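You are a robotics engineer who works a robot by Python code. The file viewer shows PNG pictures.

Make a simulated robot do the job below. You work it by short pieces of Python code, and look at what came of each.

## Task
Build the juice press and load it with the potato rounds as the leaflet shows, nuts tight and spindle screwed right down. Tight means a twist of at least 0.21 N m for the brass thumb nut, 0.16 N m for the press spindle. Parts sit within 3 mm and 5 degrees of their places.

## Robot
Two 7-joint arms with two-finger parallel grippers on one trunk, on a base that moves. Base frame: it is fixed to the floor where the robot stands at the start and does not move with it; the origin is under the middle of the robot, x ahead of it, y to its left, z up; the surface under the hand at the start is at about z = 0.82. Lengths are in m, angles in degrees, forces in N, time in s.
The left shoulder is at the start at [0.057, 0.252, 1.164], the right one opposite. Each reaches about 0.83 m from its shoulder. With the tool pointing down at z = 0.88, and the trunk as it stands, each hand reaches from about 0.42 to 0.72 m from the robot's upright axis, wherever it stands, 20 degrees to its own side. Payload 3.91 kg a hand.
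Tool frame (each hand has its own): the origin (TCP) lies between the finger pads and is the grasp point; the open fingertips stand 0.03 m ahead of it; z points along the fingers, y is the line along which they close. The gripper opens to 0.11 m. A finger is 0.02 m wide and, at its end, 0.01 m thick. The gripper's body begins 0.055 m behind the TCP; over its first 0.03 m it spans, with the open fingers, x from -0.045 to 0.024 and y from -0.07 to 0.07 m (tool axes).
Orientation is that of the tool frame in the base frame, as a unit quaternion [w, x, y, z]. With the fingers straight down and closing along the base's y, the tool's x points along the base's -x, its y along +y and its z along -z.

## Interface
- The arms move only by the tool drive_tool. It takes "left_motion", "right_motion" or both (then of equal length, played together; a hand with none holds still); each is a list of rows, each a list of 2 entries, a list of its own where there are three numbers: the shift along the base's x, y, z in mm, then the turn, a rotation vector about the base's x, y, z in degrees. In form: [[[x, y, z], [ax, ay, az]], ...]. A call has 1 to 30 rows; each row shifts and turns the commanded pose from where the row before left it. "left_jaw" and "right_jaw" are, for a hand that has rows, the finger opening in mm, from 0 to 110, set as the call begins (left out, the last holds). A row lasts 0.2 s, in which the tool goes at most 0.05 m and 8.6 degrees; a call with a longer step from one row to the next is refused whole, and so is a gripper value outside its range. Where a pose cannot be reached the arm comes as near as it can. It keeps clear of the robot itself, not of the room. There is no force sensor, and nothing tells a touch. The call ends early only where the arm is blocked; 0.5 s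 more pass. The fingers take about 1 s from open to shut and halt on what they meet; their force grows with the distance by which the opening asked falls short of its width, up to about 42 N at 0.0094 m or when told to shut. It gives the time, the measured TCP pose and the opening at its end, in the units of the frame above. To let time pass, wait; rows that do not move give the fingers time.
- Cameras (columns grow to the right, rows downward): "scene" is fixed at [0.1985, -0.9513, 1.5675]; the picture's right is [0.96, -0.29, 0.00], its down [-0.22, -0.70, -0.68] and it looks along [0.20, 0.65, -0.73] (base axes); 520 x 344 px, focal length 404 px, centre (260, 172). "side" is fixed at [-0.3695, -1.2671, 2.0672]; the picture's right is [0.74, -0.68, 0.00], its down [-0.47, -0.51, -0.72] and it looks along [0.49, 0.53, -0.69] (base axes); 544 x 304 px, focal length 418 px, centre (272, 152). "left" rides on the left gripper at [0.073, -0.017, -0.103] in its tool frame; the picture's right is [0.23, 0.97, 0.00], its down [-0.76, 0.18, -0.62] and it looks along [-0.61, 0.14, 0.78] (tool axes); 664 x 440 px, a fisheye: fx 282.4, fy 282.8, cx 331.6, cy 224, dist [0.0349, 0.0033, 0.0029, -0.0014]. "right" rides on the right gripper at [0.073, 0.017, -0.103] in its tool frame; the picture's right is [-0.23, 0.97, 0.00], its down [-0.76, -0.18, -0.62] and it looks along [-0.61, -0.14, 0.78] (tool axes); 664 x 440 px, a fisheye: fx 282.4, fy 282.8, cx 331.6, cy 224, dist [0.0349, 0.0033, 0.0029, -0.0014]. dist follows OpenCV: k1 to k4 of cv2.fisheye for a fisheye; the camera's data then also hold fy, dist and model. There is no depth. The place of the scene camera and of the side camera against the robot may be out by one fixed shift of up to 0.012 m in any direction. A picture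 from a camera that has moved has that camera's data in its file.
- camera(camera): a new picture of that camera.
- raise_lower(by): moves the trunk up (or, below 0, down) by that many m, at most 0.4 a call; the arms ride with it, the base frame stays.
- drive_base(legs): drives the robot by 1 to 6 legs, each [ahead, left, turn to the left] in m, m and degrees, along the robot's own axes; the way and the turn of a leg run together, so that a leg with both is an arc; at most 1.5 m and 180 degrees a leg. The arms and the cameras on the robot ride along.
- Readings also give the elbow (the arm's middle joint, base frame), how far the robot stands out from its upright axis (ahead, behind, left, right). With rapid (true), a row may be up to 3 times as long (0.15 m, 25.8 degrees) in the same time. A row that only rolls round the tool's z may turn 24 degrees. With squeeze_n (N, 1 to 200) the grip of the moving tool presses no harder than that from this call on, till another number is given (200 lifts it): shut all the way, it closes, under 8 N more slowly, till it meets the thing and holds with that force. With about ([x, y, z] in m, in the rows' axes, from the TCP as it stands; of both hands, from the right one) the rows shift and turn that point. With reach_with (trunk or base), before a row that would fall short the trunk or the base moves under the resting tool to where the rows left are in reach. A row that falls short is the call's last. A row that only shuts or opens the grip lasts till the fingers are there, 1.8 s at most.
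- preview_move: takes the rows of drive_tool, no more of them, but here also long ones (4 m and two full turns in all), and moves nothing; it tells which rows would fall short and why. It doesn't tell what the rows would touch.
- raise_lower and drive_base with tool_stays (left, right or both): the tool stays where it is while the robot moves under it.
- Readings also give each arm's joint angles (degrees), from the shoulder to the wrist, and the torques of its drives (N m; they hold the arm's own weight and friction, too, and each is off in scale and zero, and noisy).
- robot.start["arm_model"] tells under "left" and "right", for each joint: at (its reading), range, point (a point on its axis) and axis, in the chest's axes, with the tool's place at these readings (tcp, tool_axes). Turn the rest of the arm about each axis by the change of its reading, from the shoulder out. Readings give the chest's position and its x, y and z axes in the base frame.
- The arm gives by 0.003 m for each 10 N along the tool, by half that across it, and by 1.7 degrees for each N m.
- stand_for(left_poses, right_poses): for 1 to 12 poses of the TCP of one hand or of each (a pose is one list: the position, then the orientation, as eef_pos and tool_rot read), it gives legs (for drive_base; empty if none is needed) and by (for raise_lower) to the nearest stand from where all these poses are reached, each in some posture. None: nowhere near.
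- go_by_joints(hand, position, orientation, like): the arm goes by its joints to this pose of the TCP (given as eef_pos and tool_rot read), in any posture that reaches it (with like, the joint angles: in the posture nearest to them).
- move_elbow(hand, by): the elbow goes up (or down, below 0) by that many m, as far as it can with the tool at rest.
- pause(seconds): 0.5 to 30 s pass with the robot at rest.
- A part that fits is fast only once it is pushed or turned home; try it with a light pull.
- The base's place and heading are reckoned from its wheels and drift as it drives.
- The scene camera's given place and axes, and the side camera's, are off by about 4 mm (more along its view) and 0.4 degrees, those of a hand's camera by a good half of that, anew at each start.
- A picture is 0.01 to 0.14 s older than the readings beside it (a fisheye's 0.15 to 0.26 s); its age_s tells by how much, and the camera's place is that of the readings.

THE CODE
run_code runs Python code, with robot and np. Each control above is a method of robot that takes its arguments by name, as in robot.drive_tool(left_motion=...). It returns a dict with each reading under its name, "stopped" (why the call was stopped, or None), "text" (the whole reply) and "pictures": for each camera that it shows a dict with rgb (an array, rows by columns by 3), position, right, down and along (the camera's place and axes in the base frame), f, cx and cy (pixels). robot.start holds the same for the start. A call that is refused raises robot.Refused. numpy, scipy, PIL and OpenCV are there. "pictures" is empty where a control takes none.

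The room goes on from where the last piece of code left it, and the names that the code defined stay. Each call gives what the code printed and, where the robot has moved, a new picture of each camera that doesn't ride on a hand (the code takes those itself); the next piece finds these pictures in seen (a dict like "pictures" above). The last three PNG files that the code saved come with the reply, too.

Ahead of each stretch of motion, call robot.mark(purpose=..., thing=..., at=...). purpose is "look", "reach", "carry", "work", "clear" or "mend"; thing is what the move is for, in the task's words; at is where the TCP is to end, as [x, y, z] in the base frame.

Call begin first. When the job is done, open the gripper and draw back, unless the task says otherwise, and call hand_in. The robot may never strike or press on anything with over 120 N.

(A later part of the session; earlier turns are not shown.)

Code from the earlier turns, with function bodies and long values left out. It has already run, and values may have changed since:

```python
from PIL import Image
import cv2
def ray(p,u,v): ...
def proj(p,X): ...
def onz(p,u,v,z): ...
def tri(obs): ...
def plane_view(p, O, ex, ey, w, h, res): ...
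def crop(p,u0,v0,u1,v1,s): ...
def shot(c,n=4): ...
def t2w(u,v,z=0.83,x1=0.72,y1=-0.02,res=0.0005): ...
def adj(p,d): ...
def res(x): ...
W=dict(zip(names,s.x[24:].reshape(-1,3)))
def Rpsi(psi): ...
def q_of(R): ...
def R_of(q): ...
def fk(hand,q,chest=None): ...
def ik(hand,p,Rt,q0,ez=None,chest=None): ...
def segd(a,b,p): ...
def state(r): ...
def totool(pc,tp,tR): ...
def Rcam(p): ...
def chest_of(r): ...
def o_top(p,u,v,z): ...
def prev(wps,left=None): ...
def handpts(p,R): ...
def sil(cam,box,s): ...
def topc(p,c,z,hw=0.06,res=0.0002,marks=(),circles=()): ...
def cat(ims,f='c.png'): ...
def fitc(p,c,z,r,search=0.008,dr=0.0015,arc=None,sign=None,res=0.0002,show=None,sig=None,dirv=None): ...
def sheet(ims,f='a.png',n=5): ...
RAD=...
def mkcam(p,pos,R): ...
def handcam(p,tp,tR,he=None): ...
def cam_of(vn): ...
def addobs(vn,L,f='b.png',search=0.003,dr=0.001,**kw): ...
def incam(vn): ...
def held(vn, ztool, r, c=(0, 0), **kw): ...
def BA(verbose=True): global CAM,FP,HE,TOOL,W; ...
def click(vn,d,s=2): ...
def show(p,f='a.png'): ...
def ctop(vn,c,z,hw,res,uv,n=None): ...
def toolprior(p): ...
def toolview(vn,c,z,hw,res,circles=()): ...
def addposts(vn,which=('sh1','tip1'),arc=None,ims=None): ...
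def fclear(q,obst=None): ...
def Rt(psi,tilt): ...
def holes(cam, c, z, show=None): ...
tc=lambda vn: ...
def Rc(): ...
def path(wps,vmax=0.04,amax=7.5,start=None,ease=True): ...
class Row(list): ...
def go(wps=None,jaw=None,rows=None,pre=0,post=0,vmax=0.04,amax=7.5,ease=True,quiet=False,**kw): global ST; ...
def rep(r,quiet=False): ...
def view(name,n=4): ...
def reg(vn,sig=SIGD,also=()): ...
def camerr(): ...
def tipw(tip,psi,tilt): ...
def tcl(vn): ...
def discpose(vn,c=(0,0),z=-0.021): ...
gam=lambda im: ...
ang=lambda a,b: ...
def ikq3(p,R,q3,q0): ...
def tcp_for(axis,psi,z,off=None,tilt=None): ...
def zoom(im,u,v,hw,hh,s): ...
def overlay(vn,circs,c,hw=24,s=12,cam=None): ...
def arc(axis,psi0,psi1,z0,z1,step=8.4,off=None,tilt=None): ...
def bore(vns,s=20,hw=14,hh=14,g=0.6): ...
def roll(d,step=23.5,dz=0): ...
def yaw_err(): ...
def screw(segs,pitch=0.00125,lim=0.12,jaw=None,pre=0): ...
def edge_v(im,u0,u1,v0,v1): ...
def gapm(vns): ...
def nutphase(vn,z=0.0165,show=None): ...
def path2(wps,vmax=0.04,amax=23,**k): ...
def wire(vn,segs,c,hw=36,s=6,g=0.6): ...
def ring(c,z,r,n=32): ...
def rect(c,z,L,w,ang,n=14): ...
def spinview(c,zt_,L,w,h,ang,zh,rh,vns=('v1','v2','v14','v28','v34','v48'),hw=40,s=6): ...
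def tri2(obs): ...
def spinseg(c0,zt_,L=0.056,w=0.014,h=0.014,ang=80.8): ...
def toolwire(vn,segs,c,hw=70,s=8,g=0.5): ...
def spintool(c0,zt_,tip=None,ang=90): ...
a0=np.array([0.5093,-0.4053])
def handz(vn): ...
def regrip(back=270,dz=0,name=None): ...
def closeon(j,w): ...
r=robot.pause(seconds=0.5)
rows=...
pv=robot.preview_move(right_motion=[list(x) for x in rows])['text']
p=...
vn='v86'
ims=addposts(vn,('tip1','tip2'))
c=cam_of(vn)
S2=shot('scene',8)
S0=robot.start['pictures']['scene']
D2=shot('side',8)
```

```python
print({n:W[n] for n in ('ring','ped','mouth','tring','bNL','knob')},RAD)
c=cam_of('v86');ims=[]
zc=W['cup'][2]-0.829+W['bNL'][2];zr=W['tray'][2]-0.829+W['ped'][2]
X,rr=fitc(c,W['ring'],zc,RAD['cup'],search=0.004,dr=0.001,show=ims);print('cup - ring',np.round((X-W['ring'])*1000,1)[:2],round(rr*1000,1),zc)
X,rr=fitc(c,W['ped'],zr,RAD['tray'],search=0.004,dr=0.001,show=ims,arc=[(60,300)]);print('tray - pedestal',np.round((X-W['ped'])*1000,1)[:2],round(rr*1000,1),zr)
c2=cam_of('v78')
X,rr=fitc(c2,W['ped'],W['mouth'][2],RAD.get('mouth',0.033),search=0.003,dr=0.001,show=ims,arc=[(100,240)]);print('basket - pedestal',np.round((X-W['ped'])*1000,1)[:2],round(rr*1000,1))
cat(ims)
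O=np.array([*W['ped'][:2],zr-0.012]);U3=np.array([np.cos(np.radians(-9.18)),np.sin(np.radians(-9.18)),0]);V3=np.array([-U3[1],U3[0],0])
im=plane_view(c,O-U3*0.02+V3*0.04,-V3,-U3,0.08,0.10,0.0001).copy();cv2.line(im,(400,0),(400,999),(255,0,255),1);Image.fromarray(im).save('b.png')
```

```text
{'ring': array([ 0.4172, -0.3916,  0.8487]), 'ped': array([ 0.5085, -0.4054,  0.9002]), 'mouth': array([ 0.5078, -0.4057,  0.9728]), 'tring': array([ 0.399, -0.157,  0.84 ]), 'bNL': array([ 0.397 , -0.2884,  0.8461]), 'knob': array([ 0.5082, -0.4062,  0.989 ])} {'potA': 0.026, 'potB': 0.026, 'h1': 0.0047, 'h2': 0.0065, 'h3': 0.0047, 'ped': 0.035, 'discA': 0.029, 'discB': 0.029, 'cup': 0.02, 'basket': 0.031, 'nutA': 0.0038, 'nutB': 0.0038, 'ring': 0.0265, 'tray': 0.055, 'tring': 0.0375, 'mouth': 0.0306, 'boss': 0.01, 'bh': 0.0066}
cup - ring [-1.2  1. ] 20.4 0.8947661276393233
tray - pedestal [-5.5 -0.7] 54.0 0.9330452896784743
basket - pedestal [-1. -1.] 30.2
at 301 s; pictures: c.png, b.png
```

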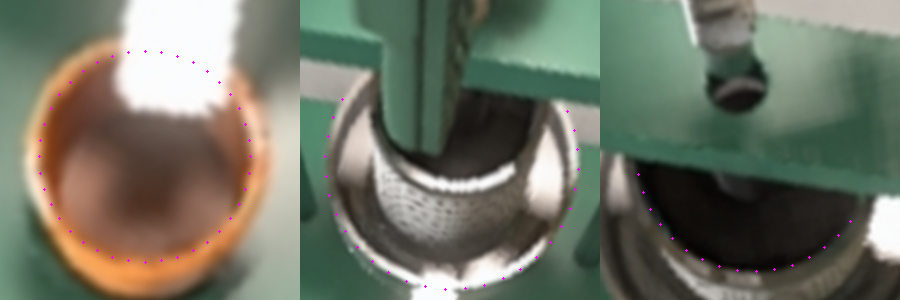

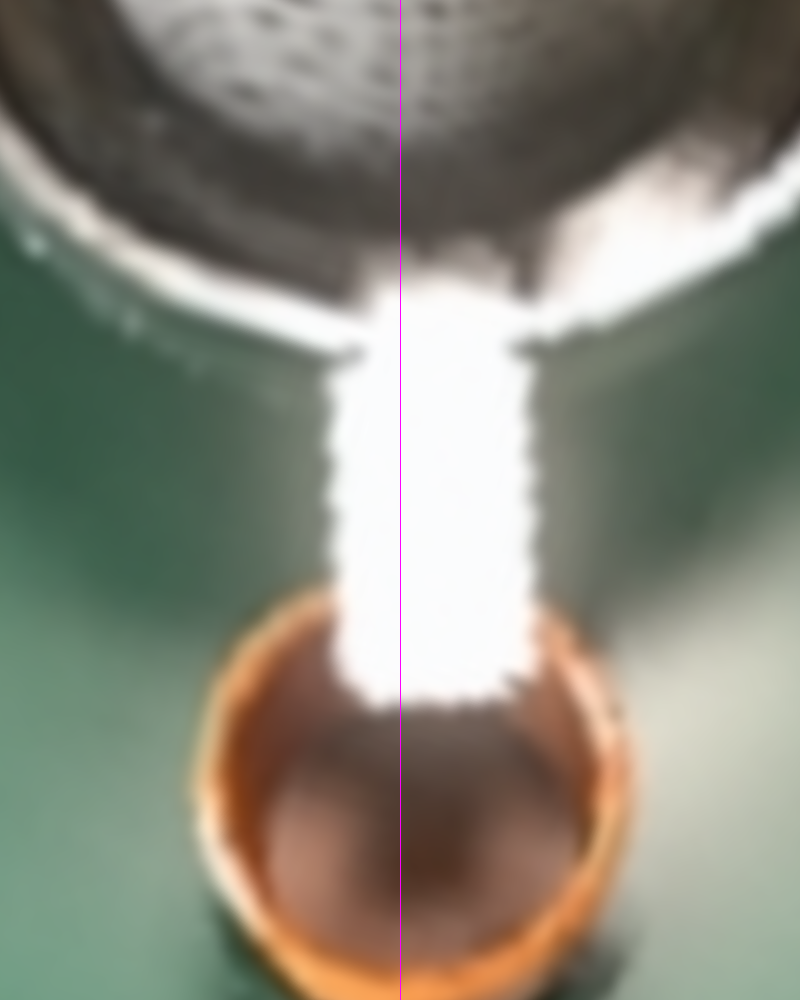

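```python
vn='v85';ims=addposts(vn,('tip1',));click(vn,{'bNR':(423,279)});reg(vn)
for zr_ in (0.920,0.924,0.928):
    out=[]
    for vn in ('v69','v78','v85','v86'):
        cm=cam_of(vn);d=cm['position']-W['ped'];a_=np.degrees(np.arctan2(d[1],d[0]))
        X,rr=fitc(cm,W['ped'],zr_,RAD['tray'],search=0.004,dr=0.001,arc=[(a_-95,a_+95)]);out.append((vn,np.round((X-W['ped'])*1000,1)[:2].tolist(),round(rr*1000,1)))
    print(zr_,out)
pan=[]
for vn in ('v57','v69','v78','v85','v86'):
    O=np.array([*W['ped'][:2],0.914])
    im=plane_view(cam_of(vn),O-U3*0.035+V3*0.03,-V3,-U3,0.06,0.085,0.0002).copy();cv2.line(im,(150,0),(150,999),(255,0,255),1);pan.append(im)
Image.fromarray(np.hstack(pan)).save('b.png')
```

```text
tip1 [ 0.5216 -0.3286  1.0349] [0.4 0.9] 3.28
HE [ 2.    1.33  0.78 -0.01 -0.03 -0.08] +- [0.24 0.16 1.12 0.03 0.05 0.05] finger [ 9.6 29.3  0.7] [0.1 1.2 0.2] base [0.36 0.38 0.  ] cost 148.9 294
v85 [-0.31 -0.64  0.11 -0.03  0.04 -0.  ] rms 0.26 []
v85 tool-cmd [-0.3 -0.5 -2.2] [-0.09 -0.04  1.71]
0.92 [('v69', [-0.5, -0.9], np.float64(55.6)), ('v78', [2.8, -1.5], np.float64(54.6)), ('v85', [1.3, -3.3], np.float64(54.7)), ('v86', [0.6, -1.4], np.float64(55.9))]
0.924 [('v69', [-1.4, -0.1], np.float64(54.8)), ('v78', [1.9, -1.7], np.float64(54.0)), ('v85', [-0.7, 1.4], np.float64(54.9)), ('v86', [-1.4, -1.2], np.float64(55.2))]
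0.928 [('v69', [-2.2, 0.6], np.float64(54.0)), ('v78', [1.7, -1.9], np.float64(54.0)), ('v85', [-1.0, 2.1], np.float64(54.2)), ('v86', [-3.4, -1.0], np.float64(54.5))]
at 301 s; pictures: b.png
```

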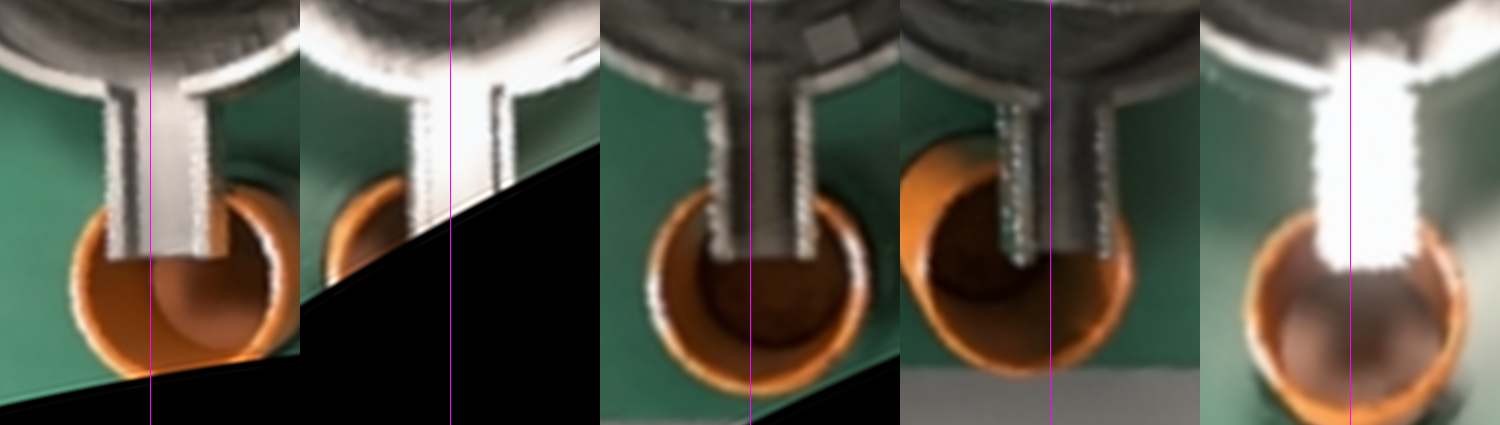

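Request:
hand_in()

```text
Handed in.
```

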